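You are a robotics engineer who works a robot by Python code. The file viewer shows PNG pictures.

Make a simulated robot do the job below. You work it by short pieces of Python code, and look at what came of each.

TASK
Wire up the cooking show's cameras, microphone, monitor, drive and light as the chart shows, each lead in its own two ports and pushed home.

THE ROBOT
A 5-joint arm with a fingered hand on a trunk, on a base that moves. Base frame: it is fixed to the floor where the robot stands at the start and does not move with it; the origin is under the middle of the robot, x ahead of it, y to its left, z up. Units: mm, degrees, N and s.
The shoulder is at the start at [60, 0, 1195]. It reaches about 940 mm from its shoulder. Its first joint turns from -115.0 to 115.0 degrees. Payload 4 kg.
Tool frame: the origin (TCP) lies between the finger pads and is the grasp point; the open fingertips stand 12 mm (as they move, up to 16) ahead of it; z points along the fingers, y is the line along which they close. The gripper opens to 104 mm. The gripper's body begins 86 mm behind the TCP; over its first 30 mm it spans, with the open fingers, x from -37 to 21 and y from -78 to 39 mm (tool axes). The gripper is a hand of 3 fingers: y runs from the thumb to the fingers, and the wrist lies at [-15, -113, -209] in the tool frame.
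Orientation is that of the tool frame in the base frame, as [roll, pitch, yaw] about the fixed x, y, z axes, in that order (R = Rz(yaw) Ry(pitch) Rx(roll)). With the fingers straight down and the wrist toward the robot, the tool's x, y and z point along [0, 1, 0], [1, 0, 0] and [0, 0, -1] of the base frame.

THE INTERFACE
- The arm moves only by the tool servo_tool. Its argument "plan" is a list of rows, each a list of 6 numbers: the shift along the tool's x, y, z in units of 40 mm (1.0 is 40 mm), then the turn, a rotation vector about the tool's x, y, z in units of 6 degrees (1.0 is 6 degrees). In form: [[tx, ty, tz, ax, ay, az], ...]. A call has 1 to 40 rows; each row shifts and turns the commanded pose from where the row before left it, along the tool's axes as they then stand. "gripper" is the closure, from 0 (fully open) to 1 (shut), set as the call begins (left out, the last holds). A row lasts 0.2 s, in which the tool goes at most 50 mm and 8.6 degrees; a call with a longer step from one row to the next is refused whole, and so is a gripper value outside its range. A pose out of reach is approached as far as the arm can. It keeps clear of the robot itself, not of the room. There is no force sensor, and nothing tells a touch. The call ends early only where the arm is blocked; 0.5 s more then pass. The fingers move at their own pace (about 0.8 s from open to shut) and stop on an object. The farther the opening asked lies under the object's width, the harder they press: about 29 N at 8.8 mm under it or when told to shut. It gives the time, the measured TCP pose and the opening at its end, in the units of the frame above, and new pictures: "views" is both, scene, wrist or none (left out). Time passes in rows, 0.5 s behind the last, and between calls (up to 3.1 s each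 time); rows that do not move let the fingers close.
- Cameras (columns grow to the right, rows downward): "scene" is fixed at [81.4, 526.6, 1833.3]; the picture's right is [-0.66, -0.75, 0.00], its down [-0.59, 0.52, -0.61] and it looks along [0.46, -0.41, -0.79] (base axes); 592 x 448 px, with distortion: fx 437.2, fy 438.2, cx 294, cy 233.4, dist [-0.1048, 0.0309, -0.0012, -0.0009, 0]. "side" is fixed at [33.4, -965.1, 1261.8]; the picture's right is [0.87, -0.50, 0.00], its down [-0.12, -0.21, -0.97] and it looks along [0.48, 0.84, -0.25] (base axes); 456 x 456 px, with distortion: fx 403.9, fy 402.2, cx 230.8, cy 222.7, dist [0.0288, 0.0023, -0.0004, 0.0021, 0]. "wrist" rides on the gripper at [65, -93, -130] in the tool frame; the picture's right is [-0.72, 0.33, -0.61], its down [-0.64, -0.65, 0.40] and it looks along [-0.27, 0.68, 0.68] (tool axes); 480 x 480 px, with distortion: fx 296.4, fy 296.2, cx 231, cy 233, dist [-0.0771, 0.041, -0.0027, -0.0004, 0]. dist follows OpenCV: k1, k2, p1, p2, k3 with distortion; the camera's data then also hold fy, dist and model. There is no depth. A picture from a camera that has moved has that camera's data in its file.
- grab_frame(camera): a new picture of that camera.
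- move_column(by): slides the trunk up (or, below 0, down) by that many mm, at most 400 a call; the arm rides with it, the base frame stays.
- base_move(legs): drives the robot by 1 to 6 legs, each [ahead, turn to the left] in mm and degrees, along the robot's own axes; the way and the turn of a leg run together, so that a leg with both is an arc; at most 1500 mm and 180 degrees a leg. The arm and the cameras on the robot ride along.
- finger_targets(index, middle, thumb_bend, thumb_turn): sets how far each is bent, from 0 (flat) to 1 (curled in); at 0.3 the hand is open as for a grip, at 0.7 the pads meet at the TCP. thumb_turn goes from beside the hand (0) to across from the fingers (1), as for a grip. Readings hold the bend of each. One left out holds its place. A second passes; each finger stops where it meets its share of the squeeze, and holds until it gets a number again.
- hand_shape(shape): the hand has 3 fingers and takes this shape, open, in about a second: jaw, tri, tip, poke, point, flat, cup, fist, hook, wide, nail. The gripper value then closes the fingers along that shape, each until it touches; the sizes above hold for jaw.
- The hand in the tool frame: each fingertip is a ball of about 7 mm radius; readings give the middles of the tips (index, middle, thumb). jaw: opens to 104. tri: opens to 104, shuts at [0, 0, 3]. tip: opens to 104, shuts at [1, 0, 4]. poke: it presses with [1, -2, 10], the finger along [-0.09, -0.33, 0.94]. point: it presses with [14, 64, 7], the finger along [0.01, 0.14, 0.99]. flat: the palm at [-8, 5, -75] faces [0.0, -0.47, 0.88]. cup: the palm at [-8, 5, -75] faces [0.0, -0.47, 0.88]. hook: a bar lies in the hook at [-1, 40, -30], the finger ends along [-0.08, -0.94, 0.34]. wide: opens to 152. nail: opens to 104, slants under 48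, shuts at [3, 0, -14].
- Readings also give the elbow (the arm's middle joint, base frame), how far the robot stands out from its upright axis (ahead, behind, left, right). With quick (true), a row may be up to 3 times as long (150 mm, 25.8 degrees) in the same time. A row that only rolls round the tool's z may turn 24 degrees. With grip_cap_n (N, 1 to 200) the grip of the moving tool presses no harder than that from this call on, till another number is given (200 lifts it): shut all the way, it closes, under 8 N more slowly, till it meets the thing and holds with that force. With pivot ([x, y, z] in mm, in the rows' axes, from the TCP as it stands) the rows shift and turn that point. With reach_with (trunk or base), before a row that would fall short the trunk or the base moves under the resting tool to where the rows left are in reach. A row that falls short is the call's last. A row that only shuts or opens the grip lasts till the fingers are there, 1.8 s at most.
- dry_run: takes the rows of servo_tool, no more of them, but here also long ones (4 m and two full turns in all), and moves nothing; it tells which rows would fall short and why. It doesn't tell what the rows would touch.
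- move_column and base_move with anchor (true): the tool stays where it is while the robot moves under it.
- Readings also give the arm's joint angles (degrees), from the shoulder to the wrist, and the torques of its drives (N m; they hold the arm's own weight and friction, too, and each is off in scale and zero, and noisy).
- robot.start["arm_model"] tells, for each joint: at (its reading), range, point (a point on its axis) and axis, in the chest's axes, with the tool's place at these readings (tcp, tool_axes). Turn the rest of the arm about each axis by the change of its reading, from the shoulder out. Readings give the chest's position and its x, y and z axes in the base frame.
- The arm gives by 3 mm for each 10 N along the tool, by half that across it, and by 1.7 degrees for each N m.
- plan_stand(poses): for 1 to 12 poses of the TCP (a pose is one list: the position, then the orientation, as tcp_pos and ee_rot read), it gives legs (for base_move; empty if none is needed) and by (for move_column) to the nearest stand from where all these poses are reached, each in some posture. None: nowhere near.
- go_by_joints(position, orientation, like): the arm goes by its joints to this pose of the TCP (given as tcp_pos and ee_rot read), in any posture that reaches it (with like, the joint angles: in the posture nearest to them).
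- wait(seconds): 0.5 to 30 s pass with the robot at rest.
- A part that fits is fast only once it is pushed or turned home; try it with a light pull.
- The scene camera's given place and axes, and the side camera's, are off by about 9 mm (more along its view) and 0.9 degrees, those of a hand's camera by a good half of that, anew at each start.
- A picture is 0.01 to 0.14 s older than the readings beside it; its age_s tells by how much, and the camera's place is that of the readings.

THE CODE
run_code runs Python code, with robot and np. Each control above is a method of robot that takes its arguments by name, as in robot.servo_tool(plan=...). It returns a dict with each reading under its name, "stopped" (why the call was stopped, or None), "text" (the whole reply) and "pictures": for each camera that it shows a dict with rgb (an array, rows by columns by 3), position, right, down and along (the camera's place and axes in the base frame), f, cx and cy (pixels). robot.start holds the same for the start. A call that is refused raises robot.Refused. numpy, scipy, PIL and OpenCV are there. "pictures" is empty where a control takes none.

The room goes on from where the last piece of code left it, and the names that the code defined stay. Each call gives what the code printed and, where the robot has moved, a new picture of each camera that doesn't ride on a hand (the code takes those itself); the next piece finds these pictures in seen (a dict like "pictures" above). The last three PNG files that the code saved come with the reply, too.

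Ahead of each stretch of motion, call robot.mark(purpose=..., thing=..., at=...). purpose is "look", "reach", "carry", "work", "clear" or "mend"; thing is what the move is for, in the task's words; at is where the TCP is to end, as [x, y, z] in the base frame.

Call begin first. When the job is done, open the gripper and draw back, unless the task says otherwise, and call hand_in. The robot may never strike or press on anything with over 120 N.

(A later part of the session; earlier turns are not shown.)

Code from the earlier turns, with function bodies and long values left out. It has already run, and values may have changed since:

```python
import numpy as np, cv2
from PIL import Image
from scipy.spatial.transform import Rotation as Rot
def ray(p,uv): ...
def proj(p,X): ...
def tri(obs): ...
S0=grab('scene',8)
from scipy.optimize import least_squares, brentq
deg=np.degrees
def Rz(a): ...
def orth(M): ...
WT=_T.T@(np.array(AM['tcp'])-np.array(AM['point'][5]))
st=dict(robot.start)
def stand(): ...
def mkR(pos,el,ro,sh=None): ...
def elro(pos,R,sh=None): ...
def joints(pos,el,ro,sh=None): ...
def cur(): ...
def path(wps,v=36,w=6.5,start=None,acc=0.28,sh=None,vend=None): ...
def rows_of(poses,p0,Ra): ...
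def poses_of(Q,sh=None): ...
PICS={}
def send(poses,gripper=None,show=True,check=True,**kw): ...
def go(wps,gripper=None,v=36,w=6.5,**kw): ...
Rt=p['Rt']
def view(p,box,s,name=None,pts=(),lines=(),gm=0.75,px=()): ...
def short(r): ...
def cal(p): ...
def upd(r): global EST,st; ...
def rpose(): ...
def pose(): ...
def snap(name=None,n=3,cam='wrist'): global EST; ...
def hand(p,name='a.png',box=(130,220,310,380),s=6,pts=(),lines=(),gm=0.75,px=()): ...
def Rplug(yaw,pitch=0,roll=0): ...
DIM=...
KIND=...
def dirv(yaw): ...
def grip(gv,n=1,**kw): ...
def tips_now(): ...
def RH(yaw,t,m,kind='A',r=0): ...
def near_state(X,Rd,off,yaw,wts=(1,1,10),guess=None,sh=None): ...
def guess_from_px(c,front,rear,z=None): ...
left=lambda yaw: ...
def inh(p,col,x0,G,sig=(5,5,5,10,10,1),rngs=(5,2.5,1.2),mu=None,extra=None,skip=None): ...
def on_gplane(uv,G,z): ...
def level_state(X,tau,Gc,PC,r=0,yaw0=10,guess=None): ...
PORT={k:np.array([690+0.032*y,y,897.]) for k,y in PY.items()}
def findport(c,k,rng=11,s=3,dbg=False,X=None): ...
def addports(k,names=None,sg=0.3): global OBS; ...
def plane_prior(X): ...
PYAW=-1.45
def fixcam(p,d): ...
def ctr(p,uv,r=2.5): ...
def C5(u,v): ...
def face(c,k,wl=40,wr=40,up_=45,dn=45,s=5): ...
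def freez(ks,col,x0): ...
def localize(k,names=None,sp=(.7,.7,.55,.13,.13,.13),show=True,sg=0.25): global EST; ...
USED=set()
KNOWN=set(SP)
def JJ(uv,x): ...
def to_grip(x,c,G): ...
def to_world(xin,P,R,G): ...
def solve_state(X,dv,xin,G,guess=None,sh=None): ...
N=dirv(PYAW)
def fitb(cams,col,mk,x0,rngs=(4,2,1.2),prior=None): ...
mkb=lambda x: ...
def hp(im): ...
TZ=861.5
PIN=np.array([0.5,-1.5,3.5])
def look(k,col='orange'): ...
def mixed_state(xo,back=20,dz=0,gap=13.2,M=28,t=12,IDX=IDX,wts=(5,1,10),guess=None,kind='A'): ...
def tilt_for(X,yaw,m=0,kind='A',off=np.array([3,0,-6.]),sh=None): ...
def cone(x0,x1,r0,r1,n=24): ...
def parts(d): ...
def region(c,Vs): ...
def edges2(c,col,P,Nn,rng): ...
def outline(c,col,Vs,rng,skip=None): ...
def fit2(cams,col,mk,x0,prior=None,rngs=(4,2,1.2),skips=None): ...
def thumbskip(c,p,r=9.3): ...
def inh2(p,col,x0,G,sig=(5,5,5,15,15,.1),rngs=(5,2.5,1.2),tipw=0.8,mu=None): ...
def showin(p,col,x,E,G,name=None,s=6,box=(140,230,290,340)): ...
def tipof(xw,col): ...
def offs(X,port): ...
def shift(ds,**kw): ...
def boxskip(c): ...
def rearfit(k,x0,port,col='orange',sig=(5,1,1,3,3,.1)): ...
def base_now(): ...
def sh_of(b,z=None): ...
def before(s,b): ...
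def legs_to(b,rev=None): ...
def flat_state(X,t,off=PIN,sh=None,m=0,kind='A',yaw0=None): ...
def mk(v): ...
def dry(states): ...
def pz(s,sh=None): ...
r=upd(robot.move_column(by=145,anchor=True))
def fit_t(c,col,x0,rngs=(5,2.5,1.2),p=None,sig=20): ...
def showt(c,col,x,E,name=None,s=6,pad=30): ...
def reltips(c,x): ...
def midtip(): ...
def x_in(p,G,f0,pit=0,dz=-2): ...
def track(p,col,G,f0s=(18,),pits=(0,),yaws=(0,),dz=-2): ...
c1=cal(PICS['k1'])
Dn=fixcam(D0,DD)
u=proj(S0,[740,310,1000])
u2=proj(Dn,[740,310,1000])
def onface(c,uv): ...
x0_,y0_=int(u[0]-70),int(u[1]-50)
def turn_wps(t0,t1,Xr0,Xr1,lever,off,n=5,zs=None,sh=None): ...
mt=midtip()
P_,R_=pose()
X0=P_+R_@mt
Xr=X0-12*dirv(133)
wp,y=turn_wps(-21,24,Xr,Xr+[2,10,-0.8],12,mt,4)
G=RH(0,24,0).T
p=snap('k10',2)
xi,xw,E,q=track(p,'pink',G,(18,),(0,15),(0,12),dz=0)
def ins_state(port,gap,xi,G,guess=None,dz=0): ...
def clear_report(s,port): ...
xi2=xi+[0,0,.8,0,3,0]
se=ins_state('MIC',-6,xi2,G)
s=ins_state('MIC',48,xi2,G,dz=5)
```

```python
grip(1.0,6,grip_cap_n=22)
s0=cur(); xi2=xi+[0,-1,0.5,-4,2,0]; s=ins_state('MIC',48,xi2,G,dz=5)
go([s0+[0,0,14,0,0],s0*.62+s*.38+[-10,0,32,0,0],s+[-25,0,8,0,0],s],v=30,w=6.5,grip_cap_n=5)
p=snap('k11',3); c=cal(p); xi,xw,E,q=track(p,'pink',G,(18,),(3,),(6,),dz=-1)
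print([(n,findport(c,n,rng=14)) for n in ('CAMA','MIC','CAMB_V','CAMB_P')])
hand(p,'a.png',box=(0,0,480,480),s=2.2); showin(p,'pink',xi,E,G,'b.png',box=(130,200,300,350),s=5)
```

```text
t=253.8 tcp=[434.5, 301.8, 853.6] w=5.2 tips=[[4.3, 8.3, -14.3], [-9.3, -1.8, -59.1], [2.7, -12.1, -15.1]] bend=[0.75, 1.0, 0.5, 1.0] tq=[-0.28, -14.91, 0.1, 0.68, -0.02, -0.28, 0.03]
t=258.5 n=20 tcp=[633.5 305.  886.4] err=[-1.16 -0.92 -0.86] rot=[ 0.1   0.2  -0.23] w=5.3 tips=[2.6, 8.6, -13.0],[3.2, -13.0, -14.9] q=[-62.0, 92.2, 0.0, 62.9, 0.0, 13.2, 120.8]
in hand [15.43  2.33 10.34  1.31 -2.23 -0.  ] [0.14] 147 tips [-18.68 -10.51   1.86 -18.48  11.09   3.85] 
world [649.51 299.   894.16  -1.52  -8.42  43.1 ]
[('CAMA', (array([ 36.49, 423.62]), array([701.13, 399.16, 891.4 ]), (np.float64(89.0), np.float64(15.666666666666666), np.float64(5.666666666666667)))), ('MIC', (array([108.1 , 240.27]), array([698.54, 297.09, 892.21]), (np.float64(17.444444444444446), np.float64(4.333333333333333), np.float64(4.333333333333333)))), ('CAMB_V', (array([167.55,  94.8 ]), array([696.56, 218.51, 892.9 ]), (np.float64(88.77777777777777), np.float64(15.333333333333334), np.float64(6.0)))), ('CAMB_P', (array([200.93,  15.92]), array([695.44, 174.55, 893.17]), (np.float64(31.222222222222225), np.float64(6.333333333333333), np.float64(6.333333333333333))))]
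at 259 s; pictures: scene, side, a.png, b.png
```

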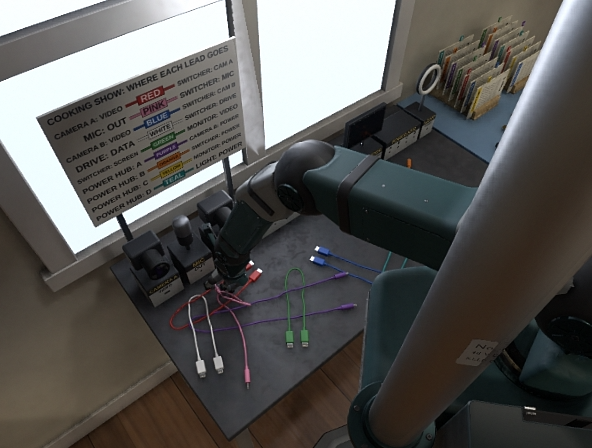

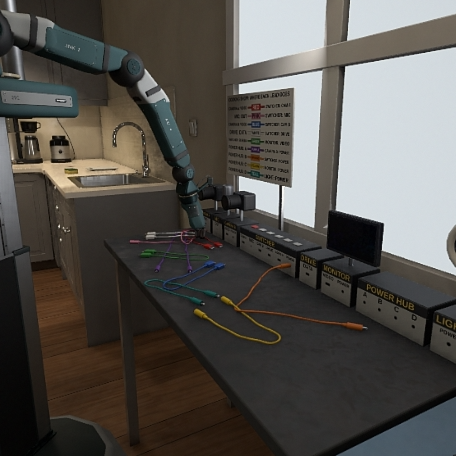

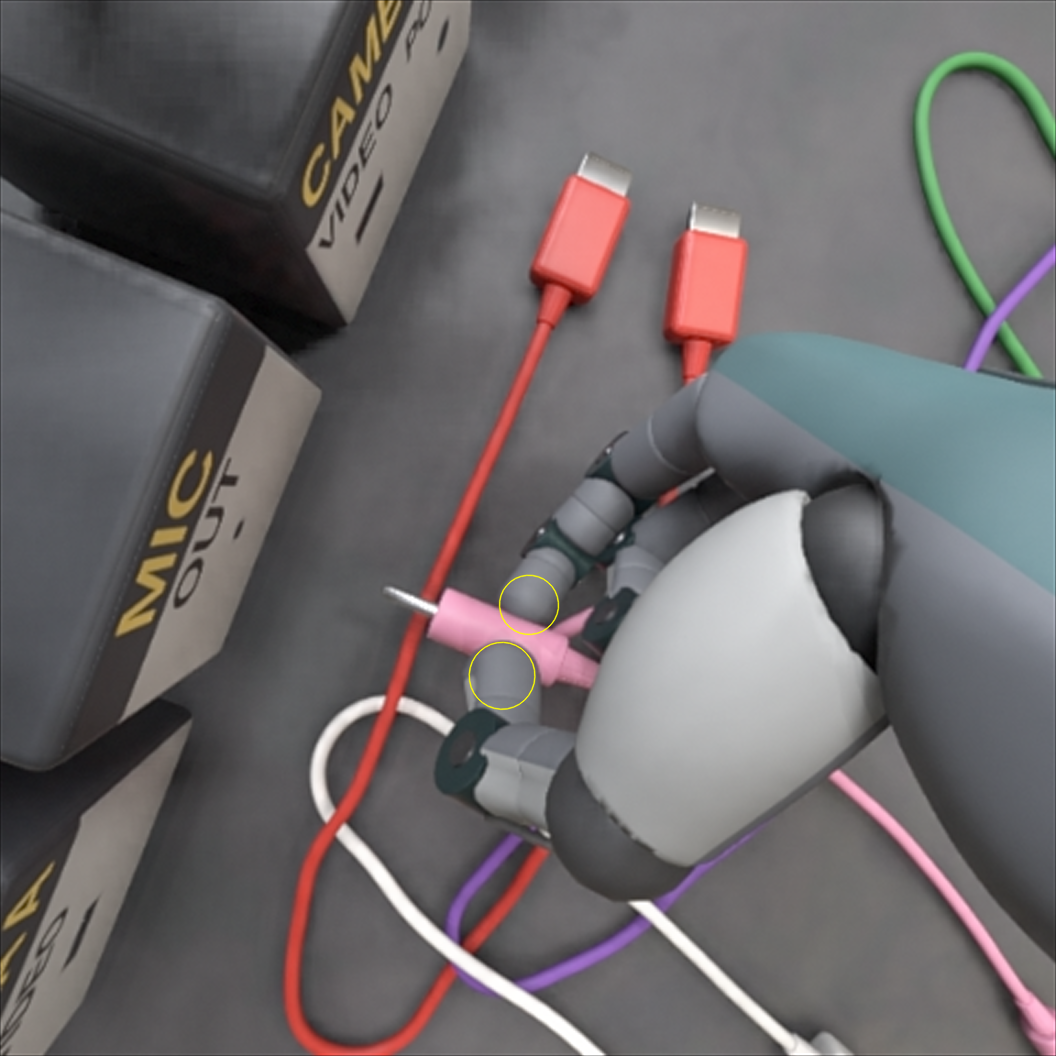

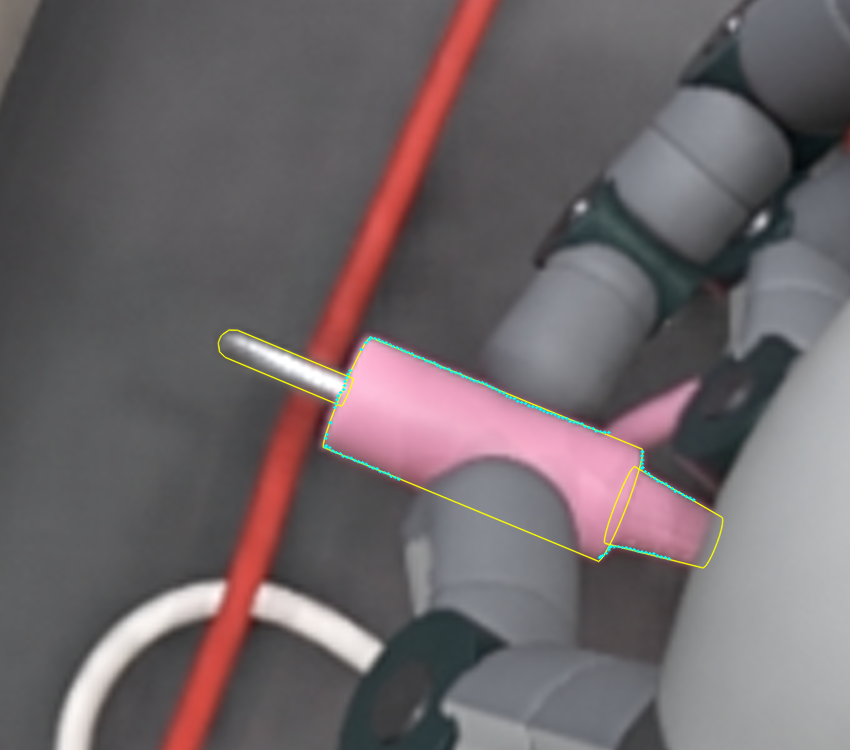

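```python
for n,y_ in (('CAMB_P',174.5),('CAMB_V',218.6),('MIC',297.1),('CAMA',399.2)): PORT[n]=PORT['SW_A']+left(PYAW)*(y_-PORT['SW_A'][1])/left(PYAW)[1]
KNOWN=set(KNOWN)|{'CAMA','MIC','CAMB_V','CAMB_P'}
localize('k11')
clear_report(ins_state('MIC',0,xi,G),'MIC')
s=ins_state('MIC',18.5,xi+[0,0,-.2,0,0,0],G,guess=cur())
go([s],v=14,w=4)
p=snap('k12',3); localize('k12'); xi,sd,E,res,q=inh2(p,'pink',xi,G); c=cal(p); xw=to_world(xi,c['P'],c['R'],G); print(xi,res,q.ravel(),xw,offs(tipof(xw,'pink'),'MIC'))
a=showin(p,'pink',xi,E,G,None,box=(130,200,300,350),s=6); Image.fromarray(a).save('b.png')
view(c,(130,220,230,300),10,'a.png',pts=[PORT['MIC'],tipof(xw,'pink')])
```

```text
loc k11 [ 0.01  0.24  0.76  0.29 -0.05 -0.04] ['CAMA', 'MIC', 'CAMB_V', 'CAMB_P'] max px 0.3
cam [ -9. -33. 158.]; thumbIP [-19.  21.  30.]; idxPIP [-26. -46. -16.]; midPIP [-35. -25. -16.]; thenar [-29. -12.  60.]; 
t=260.9 n=6 tcp=[664.7 301.9 883.6] err=[-0.44 -2.18 -0.33] rot=[-0.26  0.26  0.38] w=5.3 tips=[2.6, 8.6, -13.0],[3.2, -13.0, -14.9] q=[-61.1, 95.3, 0.0, 59.3, 0.0, 5.4, 119.6]
loc k12 [ 0.29 -0.46  1.23  0.38 -0.03 -0.06] ['CAMA', 'MIC', 'CAMB_V', 'CAMB_P'] max px 0.2
[15.33  2.8   9.33  1.73 -6.45 -0.  ] [0.15] [-18.87 -10.84   1.5  -18.67  10.76   3.51] [680.61 296.84 893.2    2.08  -2.94  44.87] [-3.96  0.15 -0.48]
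at 261 s; pictures: scene, side, b.png, a.png
```

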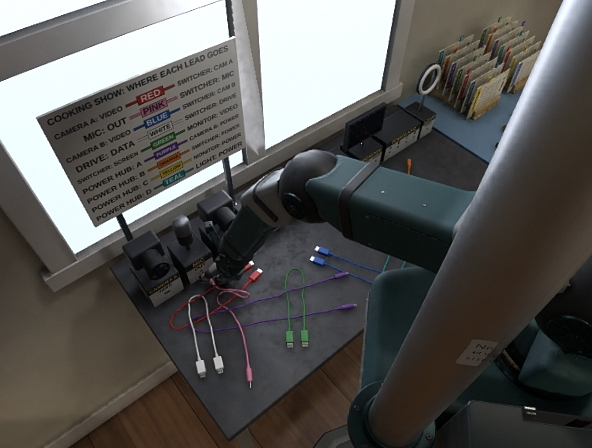

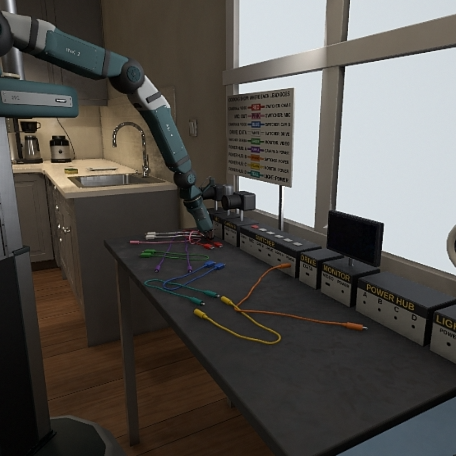

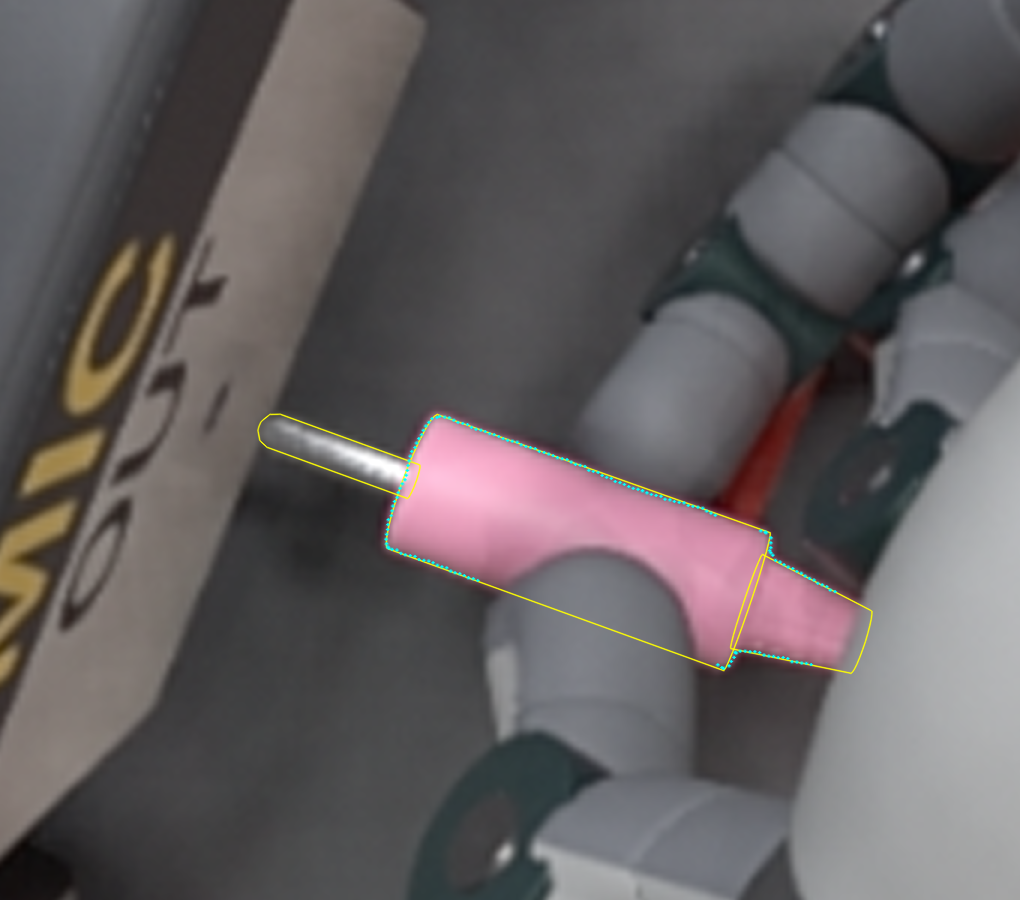

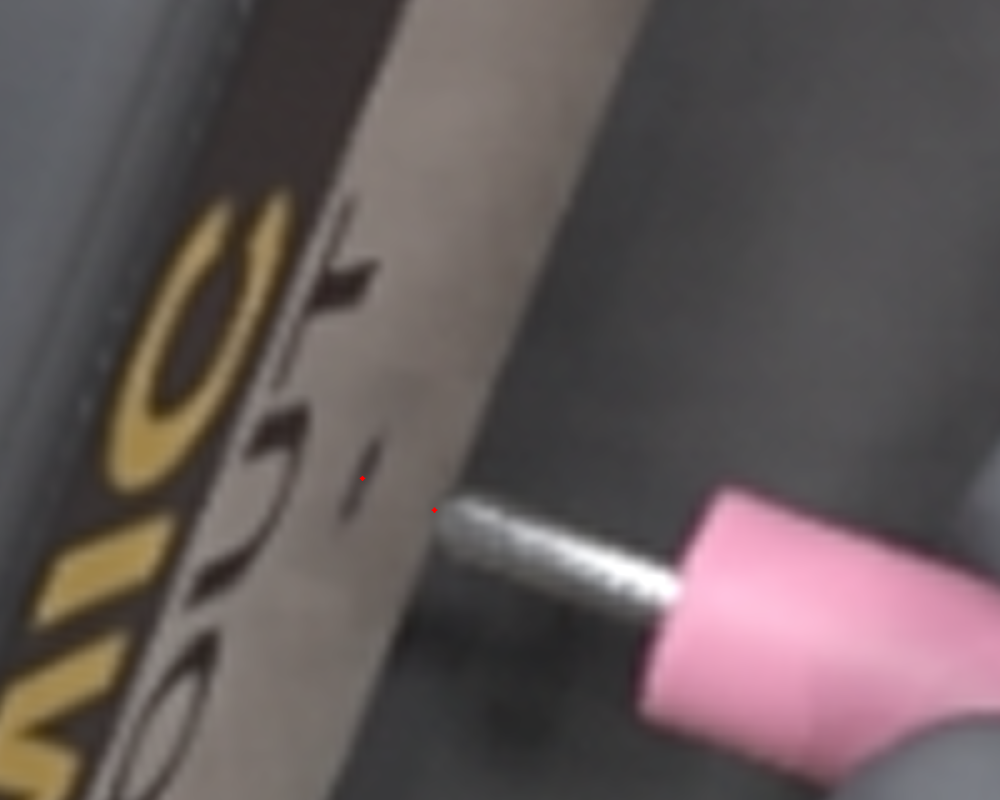

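```python
robot.mark(purpose='work',thing='push pink plug into the MIC port',at=[684,302,884])
S_=[ins_state('MIC',g_,xi,G,guess=cur()) for g_ in (17.5,16.5,14,11,8,5)]
S_[0]=(S_[0]+cur())/2
send(poses_of(S_),grip_cap_n=8); print(st['joint torques'])
def see(k,port,col,n=2,box=(130,200,300,350)):
    global xi,xw
    p=snap(k,n); localize(k,show=False); xi,sd,E,res,q=inh2(p,col,xi,G,sig=(4,2,2,4,4,.1 if 'r' in DIM[KIND[col]] else 4)); c=cal(p); xw=to_world(xi,c['P'],c['R'],G)
    print('in hand',xi,res,len(E),'tips',q.ravel(),'\nworld',xw,'front',offs(xw[:3],port),'tip',offs(tipof(xw,col),port))
    showin(p,col,xi,E,G,'a.png',box=box,s=5); return p,c
p,c=see('k13','MIC','pink')
```

```text
t=263.2 n=6 tcp=[678.2 303.5 882.2] err=[-1.25 -0.45 -1.49] rot=[-0.06 -0.07  0.19] w=5.2 tips=[4.0, 9.0, -12.8],[2.0, -13.0, -15.0] q=[-61.2, 97.1, 0.0, 57.3, 0.0, 2.4, 123.3]
[0.62, -24.35, 0.25, -6.99, -0.01, -1.26, 0.1]
in hand [13.09  3.49  9.66  4.22 -5.24 -0.  ] [0.14] 154 tips [-15.79 -11.38   2.22 -16.99  10.77   3.32] 
world [689.34 297.35 892.83  -0.46   2.68  46.3 ] front [-9.21  0.02 -0.13] tip [4.77 0.26 0.52]
at 263 s; pictures: scene, side, a.png
```

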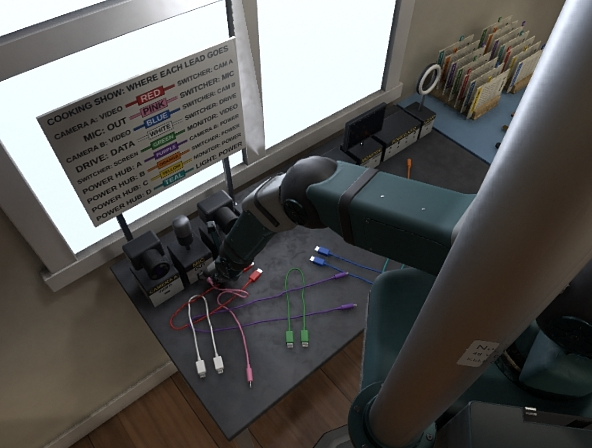

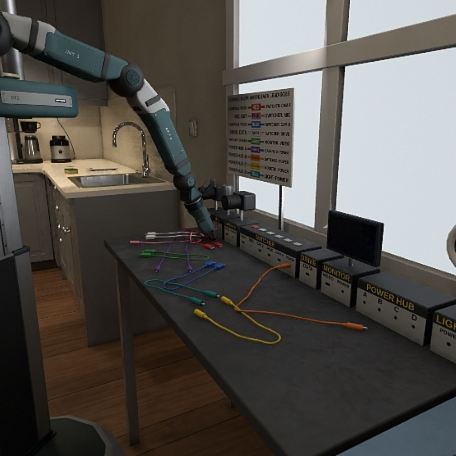

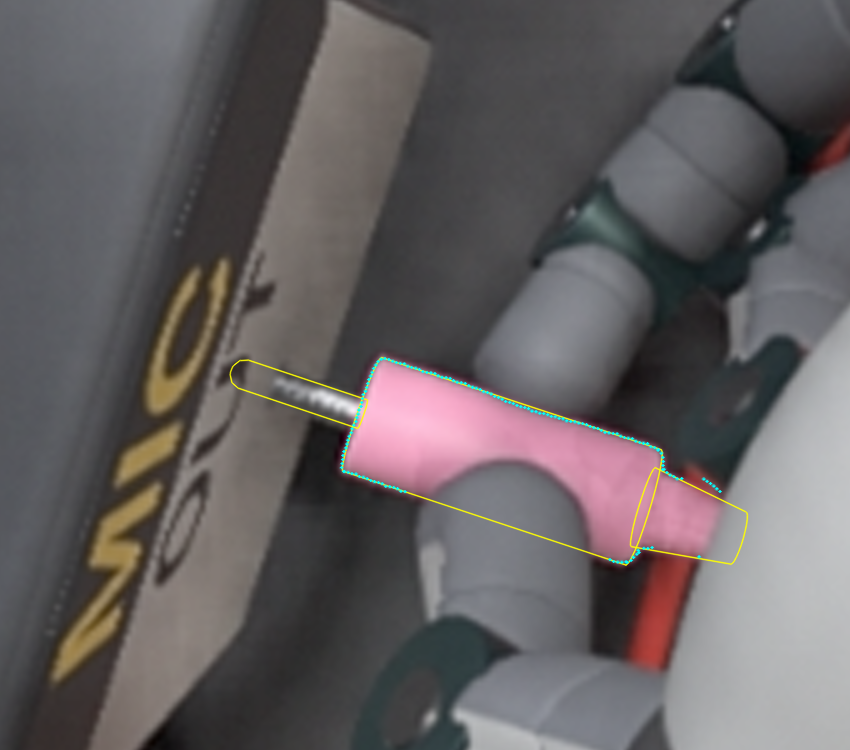

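```python
up=np.array([0,0,.6])
shift([N*d_+up for d_ in (1,3.2,5.6,8,10.4,12.7,15)],grip_cap_n=24); print(st['joint torques'])
xi=xi+[-1.5,0,0,0,0,0]
p,c=see('k14','MIC','pink')
```

```text
t=265.0 n=7 tcp=[687.6 303.7 882.6] err=[-4.86  0.53 -0.96] rot=[ 0.09 -0.02 -0.17] w=4.8 tips=[4.1, 7.4, -12.9],[-0.6, -12.3, -16.0] q=[-60.9, 98.4, 0.0, 53.6, 0.0, 4.8, 123.5]
[5.34, -29.88, 0.18, -11.33, -0.01, -3.35, 0.52]
in hand [ 8.2   2.93  9.76  5.02 -6.87 -0.  ] [0.13] 157 tips [-10.93  -9.44   2.4  -14.82  10.67   2.86] 
world [694.55 296.99 891.64   0.82   2.16  46.  ] front [-3.99 -0.21 -1.32] tip [ 9.98  0.35 -0.8 ]
at 265 s; pictures: scene, side, a.png
```

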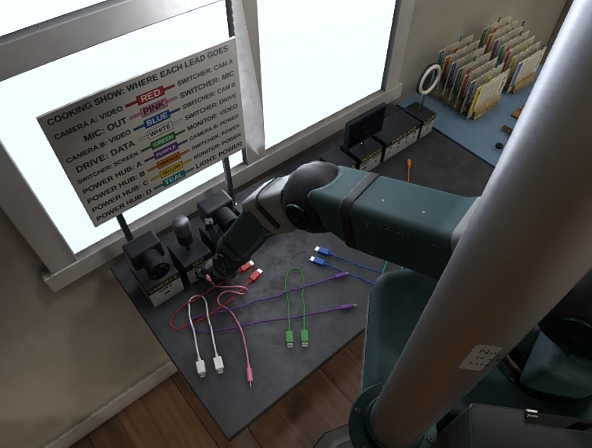

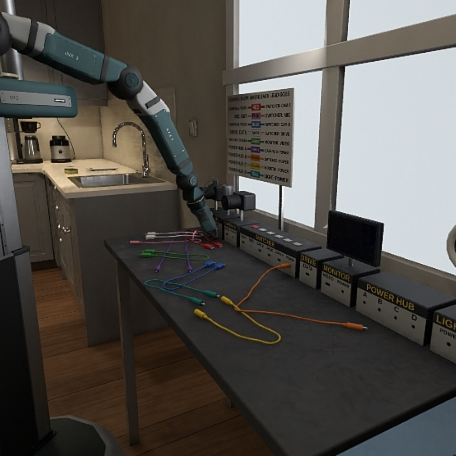

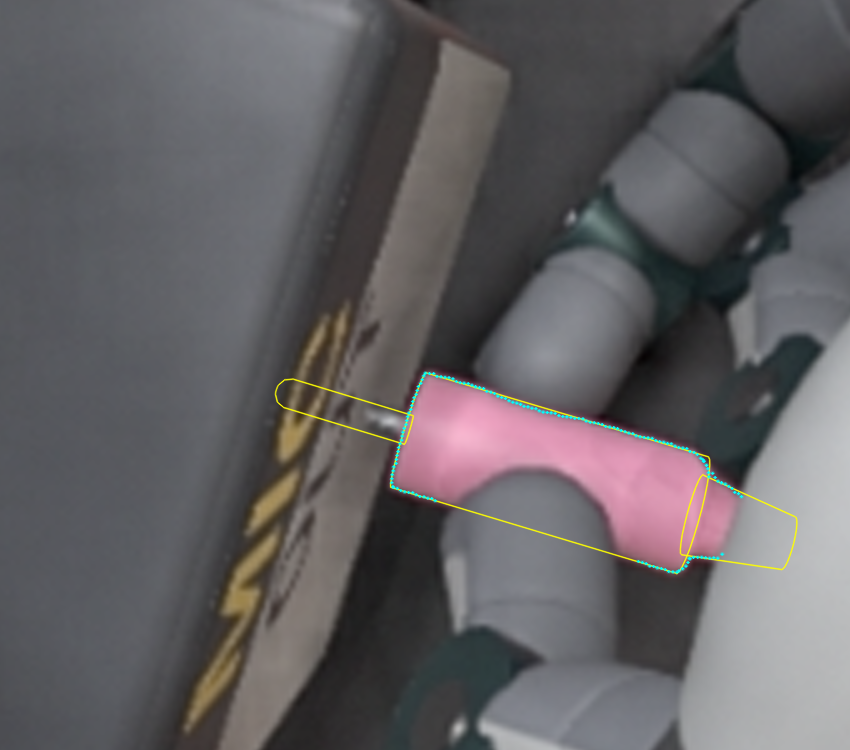

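```python
lf=left(PYAW); cr=lf*1.6+[0,0,1.0]
shift([cr,cr+N*1.5,cr+N*3.0],grip_cap_n=200); print(st['joint torques'])
p,c=see('k15','MIC','pink')
```

```text
t=265.9 n=3 tcp=[692.  302.2 882.7] err=[ 1.35 -2.38 -0.66] rot=[ 0.12  0.16 -0.17] w=4.4 tips=[4.1, 7.4, -12.9],[-0.6, -12.3, -16.0] q=[-61.0, 98.9, 0.0, 52.0, 0.0, 5.9, 123.7]
[2.08, -29.91, 0.21, -10.49, 0.01, -3.01, 0.31]
in hand [ 7.56  2.69  9.91  5.11 -6.38 -0.  ] [0.16] 157 tips [-10.26  -9.24   2.41 -14.12  10.88   2.91] 
world [697.92 296.36 891.87   0.42   2.41  46.17] front [-0.61 -0.76 -1.09] tip [13.37 -0.3  -0.5 ]
at 266 s; pictures: scene, side, a.png
```

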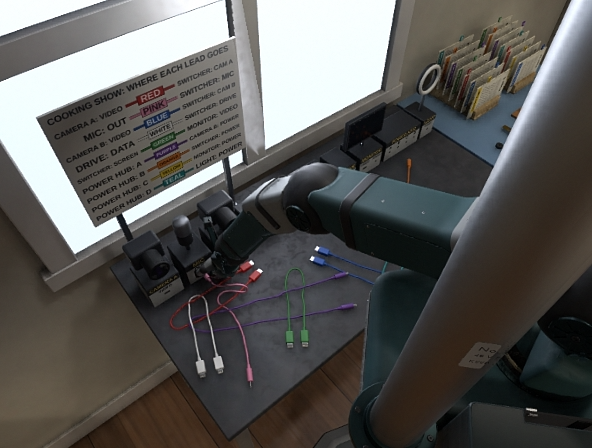

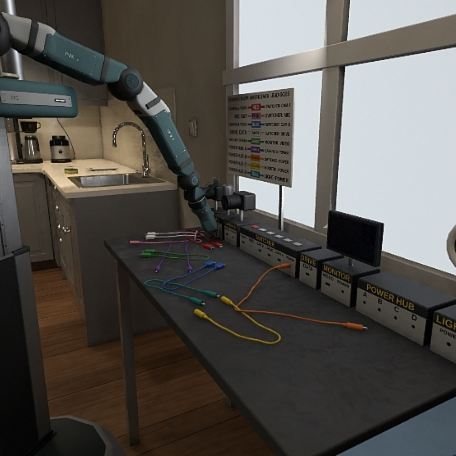

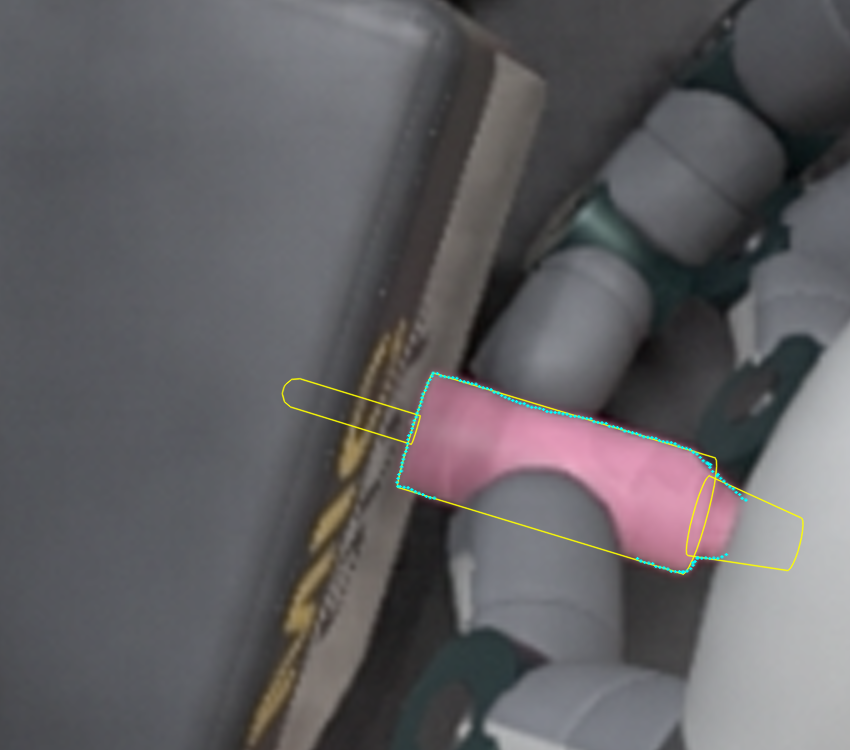

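```python
shift([N*1.3,N*2.6]); print(st['joint torques'])
p,c=see('k16','MIC','pink'); a=Image.open('a.png').copy()
robot.mark(purpose='work',thing='light pull on pink plug in the MIC',at=[686,302,883])
shift([-N*4,-N*8.5,-N*13],grip_cap_n=8); print(st['joint torques'])
xi=xi+[4,0,0,0,0,0]; p,c=see('k17','MIC','pink'); b=Image.open('a.png').copy()
Image.fromarray(np.hstack([np.array(a),np.array(b)])).save('a.png')
```

```text
t=266.4 n=2 tcp=[692.1 302.2 882.6] err=[-2.13 -0.39 -0.14] rot=[-0.02 -0.01 -0.07] w=4.4 tips=[4.1, 7.4, -12.9],[-0.6, -12.3, -16.0] q=[-60.9, 99.1, 0.0, 51.5, 0.0, 6.2, 123.6]
[4.56, -30.16, 0.21, -12.99, -0.01, -3.63, 0.45]
in hand [ 7.63  2.71  9.88  5.42 -5.88 -0.  ] [0.17] 156 tips [-10.36  -9.2    2.53 -14.1   10.94   3.07] 
world [698.05 296.38 891.8    0.25   2.99  46.06] front [-0.47 -0.73 -1.15] tip [13.5  -0.32 -0.42]
t=267.5 n=3 tcp=[689.6 304.9 884.1] err=[10.9   1.94  1.44] rot=[-0.08 -0.12  0.4 ] w=4.6 tips=[3.4, 9.3, -13.2],[1.8, -13.3, -15.5] q=[-61.1, 97.9, 0.0, 54.2, 0.0, 4.5, 123.4]
[-1.13, -21.26, 0.27, -3.49, -0.03, -0.02, -0.04]
in hand [10.2   2.49 10.02  1.25 -5.53 -0.  ] [0.12] 161 tips [-12.99 -11.51   2.18 -15.02  11.14   3.44] 
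world [698.25 298.22 893.21  -2.34   0.34  46.46] front [-0.32  1.11  0.25] tip [13.67  0.89  0.33]
at 267 s; pictures: scene, side, a.png
```

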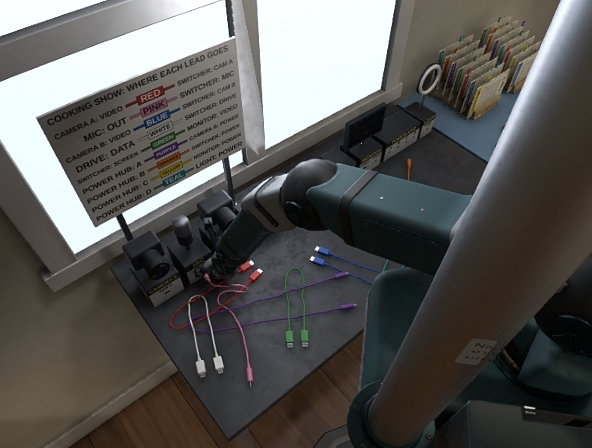

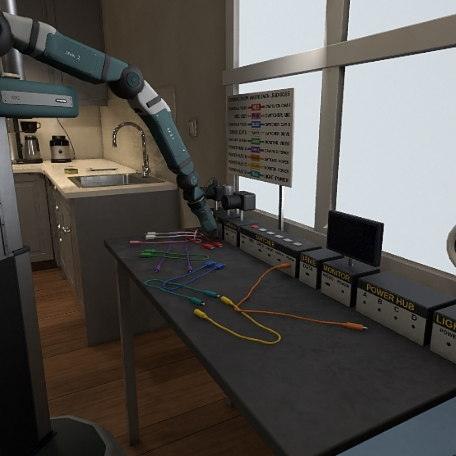

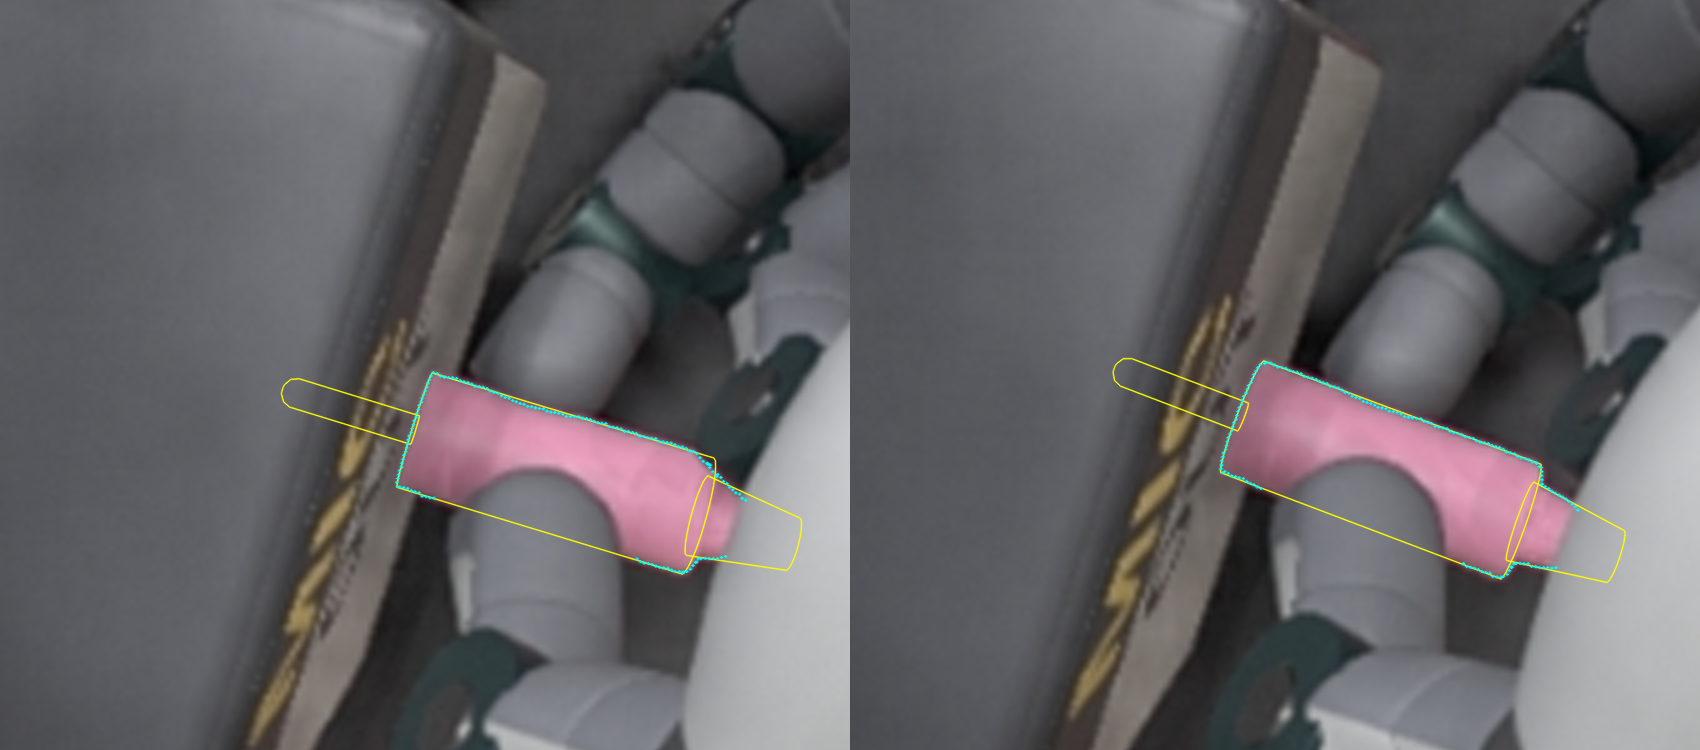

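```python
USED.add('MIC')
def release(thing,g_=0.82,back=45,up=38):
    s0=cur(); zt=pose()[1][:,2]
    robot.mark(purpose='clear',thing=thing,at=[float(v) for v in s0[:3]-zt*up-N*back])
    upd(robot.servo_tool(plan=[[0]*6],gripper=g_,grip_cap_n=200)); s0=cur()
    return [s0+np.r_[-zt*13-N*4,0,0],s0+np.r_[-zt*up-N*back,0,0]]
def flat_stand(port,xin,G,sx,roll=0):
    """shoulder y for which the held plug meets the port square; also wrist reach and height"""
    R=Rplug(PYAW,0,roll)@Rplug(*xin[3:6]).T@G.T; P=PORT[port]-R@G@xin[:3]; w=P-R@WT; a=R@np.array([0,.6,.8])
    sy=least_squares(lambda v:[elro(P,R,np.r_[sx,v[0],1200,0])[2]],[w[1]+(w[0]-sx)]).x[0]
    return sy,np.hypot(w[0]-sx,w[1]-sy),w[2]
for t_,dl in ((50,0),(48,2),(48,5),(44,5)):
    G_=RH(0,t_,0).T; xin=np.r_[PIN@G_+19*dirv(dl),dl,0,0]; print(t_,dl,[np.round(flat_stand(k,xin,G_,78)) for k in ('DRIVE','SW_DRIVE')])
w_=release('pink plug in the MIC')
B2=[19,395,-15]; sh2=sh_of(B2)
Xw=np.r_[464.6,413,TZ+8]-16*dirv(160); sp,y=flat_state(Xw,-33,sh=sh2); tr=before(sp+[0,0,75,0,0],B2); print(sp,y,tr,legs_to(B2))
go(w_,v=22)
p=snap('m0',3); localize('m0'); hand(p,'a.png',box=(0,0,480,480),s=2.2)
```

```text
50 0 [array([ 333.,  603., 1018.]), array([ 512.,  609., 1018.])]
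48 2 [array([ 395.,  650., 1024.]), array([ 574.,  656., 1024.])]
48 5 [array([ 466.,  703., 1024.]), array([ 646.,  710., 1024.])]
44 5 [array([ 518.,  751., 1035.]), array([ 699.,  758., 1035.])]
[479.74 409.64 872.71  42.06 -47.19] 132.35659415068494 [393.41 -42.89 947.71  42.06 -47.19] [[0.0, -41.147582150421954], [-178.82981683532233, 0.0], [0.0, 77.17906635386669]]
t=270.5 n=7 tcp=[622.8 284.9 906. ] err=[-1.4   1.21  0.29] rot=[-0.02 -0.09  0.28] w=19.1 tips=[3.1, 17.5, -13.9],[3.0, -16.9, -15.0] q=[-60.3, 87.4, 0.0, 78.9, 0.0, -9.6, 123.1]
loc m0 [-0.49 -0.75  1.37  0.12 -0.07  0.01] ['CAMA', 'CAMB_V', 'CAMB_P'] max px 0.32
at 270 s; pictures: scene, side, a.png
```

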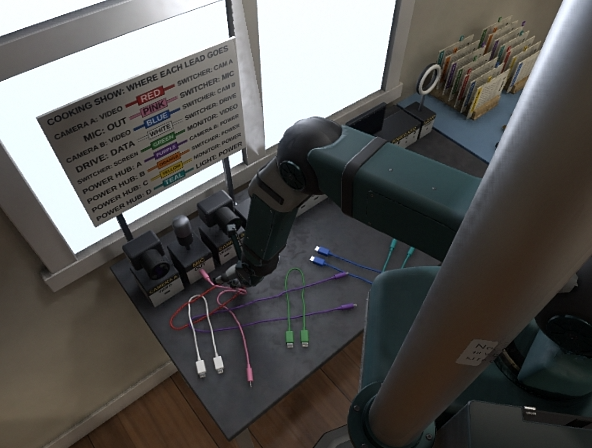

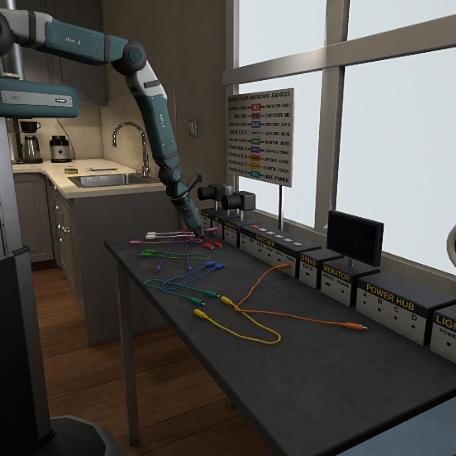

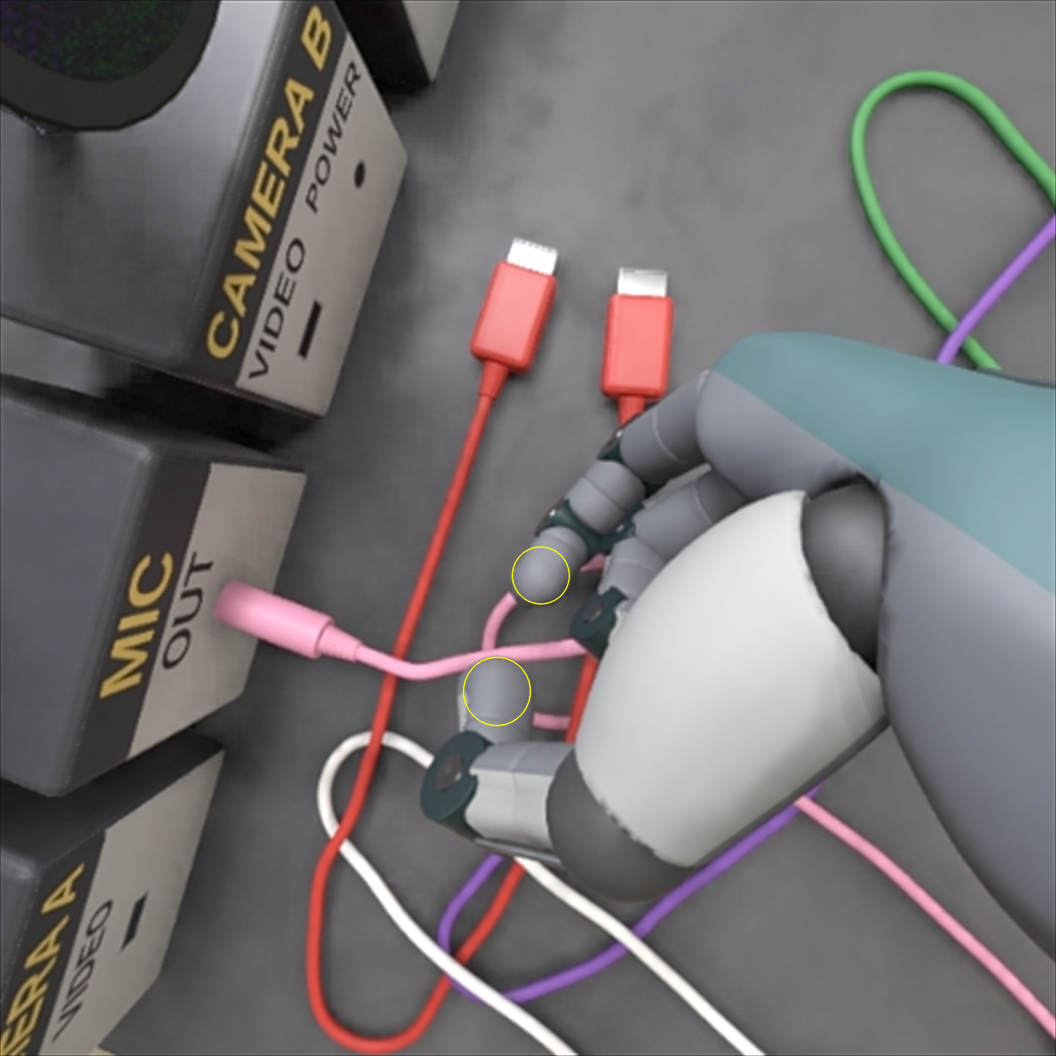

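```python
B2=[19,391,-15]; sh2=sh_of(B2)
sp,y=flat_state(Xw,-33,sh=sh2); tr=before(sp+[0,0,70,0,0],B2)
robot.mark(purpose='reach',thing='white lead, first plug',at=[float(v) for v in sp[:3]])
s0=cur()
go([s0*.6+tr*.4+[0,0,50,0,0],tr],v=42,w=7.8)
r=upd(robot.base_move(legs=legs_to(B2))); short(r)
r=upd(robot.hand_shape(shape='tip'))
p=snap('m1',4); localize('m1'); c=cal(p); hand(p,'a.png',box=(0,0,480,480),s=2.2)
```

```text
DRY: would fall short: row 13, 18, 21 (row 13: the arm can't take that pose from this posture; short by 19.0 mm and 8.0 degrees; no clear posture reaches the last pose from here; with reach_with the robot looks for a place from which the rows are in reach)
fingertips at the last pose, as now bent (base frame): [[408.0, -23.0, 957.0], [386.0, -17.0, 991.0], [374.0, -26.0, 958.0]]
Traceback (most recent call last):
  File "code124", line 6, in <module>
    go([s0*.6+tr*.4+[0,0,50,0,0],tr],v=42,w=7.8)
    ~~^^^^^^^^^^^^^^^^^^^^^^^^^^^^^^^^^^^^^^^^^^
  File "code9", line 27, in go
    return send(poses_of(Q),gripper,**kw)
  File "code9", line 12, in send
    if not t.startswith('every row'): print('DRY:',t); raise RuntimeError('not in reach')
                                                       ^^^^^^^^^^^^^^^^^^^^^^^^^^^^^^^^^^
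RuntimeError: not in reach
at 270 s; pictures: scene, side
```

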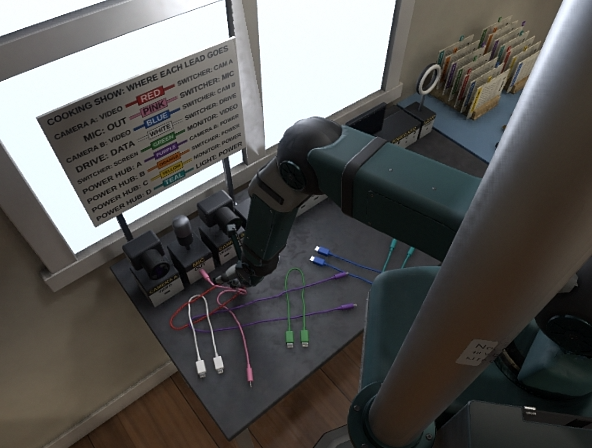

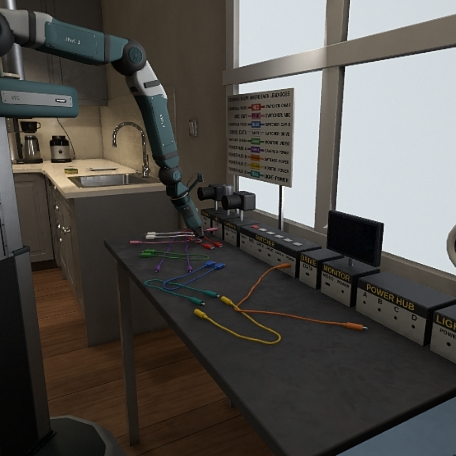

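```python
def dryfull(wps,**kw):
    Q=path(wps,**kw); p0,Ra=pose(); rows=rows_of(poses_of(Q),p0,Ra); return len(Q),robot.dry_run(plan=rows[:40])['text']
print(dryfull([s0*.6+tr*.4+[0,0,50,0,0],tr],v=34,w=6))
print(dry([tr]))
print(elro(*pose()), elro(*rpose()), st['joint angles'], joints(s0[:3],s0[3],s0[4]))
```

```text
(28, "would fall short: row 16, 24 (row 16: the arm can't take that pose from this posture; short by 13.0 mm and 6.0 degrees; no clear posture reaches the last pose from here; with reach_with the robot looks for a place from which the rows are in reach)\nfingertips at the last pose, as now bent (base frame): [[408.0, -23.0, 957.0], [386.0, -17.0, 991.0], [374.0, -26.0, 958.0]]")
would fall short: row 1 (row 1: the arm can't take that pose from this posture; short by 373.0 mm and 132.0 degrees; no clear posture reaches the last pose from here; with reach_with the robot looks for a place from which the rows are in reach)
(np.float64(66.55009913803725), np.float64(123.09453452833618), np.float64(0.1511517432660146)) (np.float64(66.62163669703679), np.float64(123.12132900590012), np.float64(0.021740426117157444)) [-60.3, 87.4, 0.0, 78.9, 0.0, -9.6, 123.1] [-60.32  87.17  79.25  -9.88 123.09 582.17]
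at 270 s; pictures: scene, side
```

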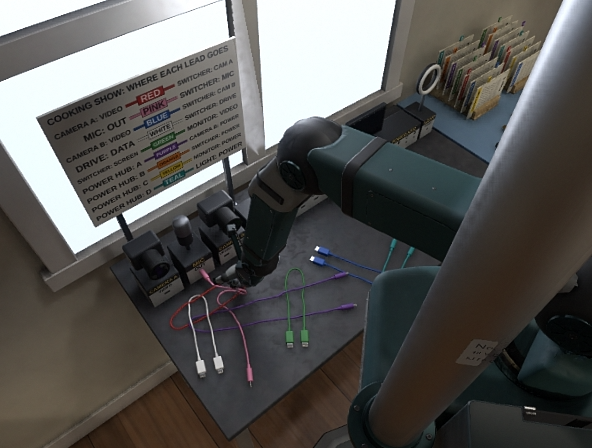

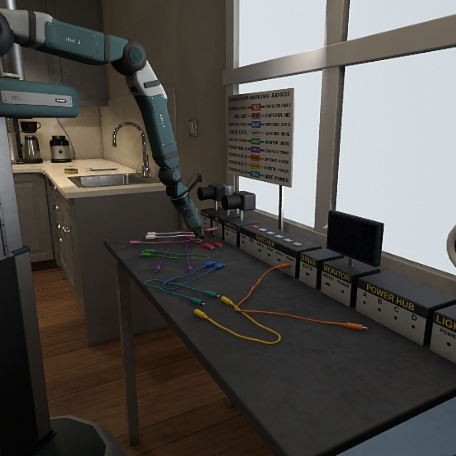

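```python
def dtips(rows):
    t=robot.dry_run(plan=rows)['text']; return np.array(eval(t.split('frame): ')[1].split('\n')[0]))
T0=dtips([[0]*6]); print(T0)
P_,R_=pose(); print(P_+np.array(st['fingertips'])@R_.T)
A_=[dtips([list(90*np.eye(6)[i])]) for i in range(3)]
Rc_=orth(np.array([(a-T0).mean(0)/3600 for a in A_]).T); print(deg(Rot.from_matrix(Rc_@R_.T).as_rotvec()),deg(Rot.from_matrix(Rc_@rpose()[1].T).as_rotvec()))
Rt=mkR(tr[:3],tr[3],tr[4]); print(tr[:3]+np.array(st['fingertips'])@Rt.T)
print(elro(P_,Rc_))
```

```text
[[617. 264. 904.]
 [590. 264. 935.]
 [618. 287. 929.]]
[[616.61 262.84 904.47]
 [589.52 262.85 936.2 ]
 [617.69 285.77 930.12]]
Traceback (most recent call last):
  File "code126", line 6, in <module>
    A_=[dtips([list(90*np.eye(6)[i])]) for i in range(3)]
        ~~~~~^^^^^^^^^^^^^^^^^^^^^^^^^
  File "code126", line 3, in dtips
    t=robot.dry_run(plan=rows)['text']; return np.array(eval(t.split('frame): ')[1].split('\n')[0]))
      ~~~~~~~~~~~~~^^^^^^^^^^^
Refused: 90.0 is not a number from -37.5 to 37.5
at 270 s; pictures: scene, side
```

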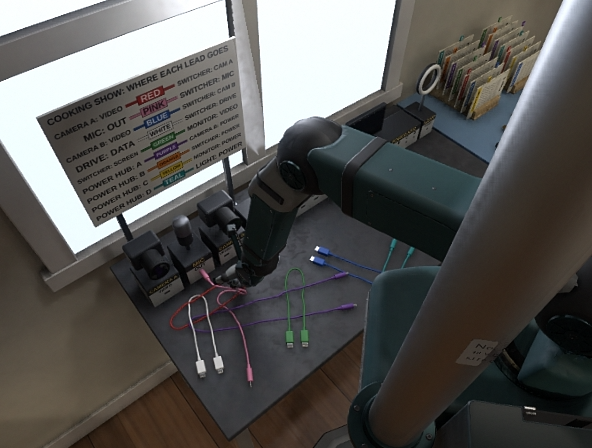

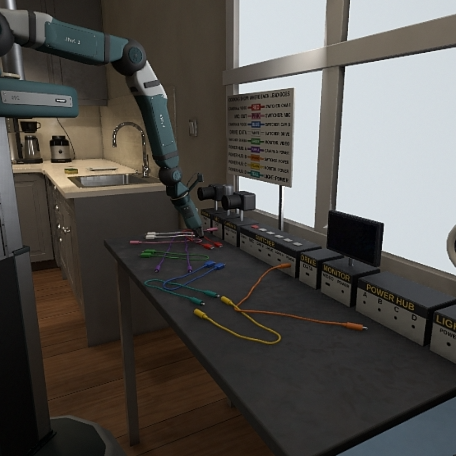

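```python
A_=[dtips([[float(v) for v in 25*np.eye(6)[i]]]) for i in range(3)]
Rc_=orth(np.array([(a-T0).mean(0)/1000 for a in A_]).T); print(deg(Rot.from_matrix(Rc_@R_.T).as_rotvec()),deg(Rot.from_matrix(Rc_@rpose()[1].T).as_rotvec()))
Rt=mkR(tr[:3],tr[3],tr[4]); print(tr[:3]+np.array(st['fingertips'])@Rt.T)
print(elro(P_,Rc_), stand())
for da in (-1.5,-1,-.5,0,.5,1,1.5):
    rows=rows_of([(tr[:3],Rz(da)@Rt)],P_,R_); print(da,robot.dry_run(plan=rows)['text'][:170].split('\n')[0])
```

```text
[-1.1  -0.2  -0.78] [-0.98 -0.26 -0.8 ]
[[411.94 -27.73 952.68]
 [389.47 -22.59 987.44]
 [377.73 -31.33 953.65]]
(np.float64(66.54390807162204), np.float64(124.00419925603217), np.float64(-1.4686954255399358)) [  50.02  169.44 1467.49  -51.04]
-1.5 would fall short: row 1 (row 1: the arm can't take that pose from this posture; short by 373.0 mm and 131.0 degrees; no clear posture reaches the last pose from here; it 
-1 would fall short: row 1 (row 1: the arm can't take that pose from this posture; short by 373.0 mm and 132.0 degrees; no clear posture reaches the last pose from here; it 
-0.5 would fall short: row 1 (row 1: the arm can't take that pose from this posture; short by 373.0 mm and 132.0 degrees; no clear posture reaches the last pose from here; it 
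0 would fall short: row 1 (row 1: the arm can't take that pose from this posture; short by 373.0 mm and 132.0 degrees; no clear posture reaches the last pose from here; wit
0.5 would fall short: row 1 (row 1: the arm can't take that pose from this posture; short by 373.0 mm and 133.0 degrees; no clear posture reaches the last pose from here; wit
1 would fall short: row 1 (row 1: the arm can't take that pose from this posture; short by 373.0 mm and 133.0 degrees; no clear posture reaches the last pose from here; wit
1.5 would fall short: row 1 (row 1: the arm can't take that pose from this posture; short by 373.0 mm and 133.0 degrees; another posture of the arm reaches the last pose; wit
at 270 s; pictures: scene, side
```

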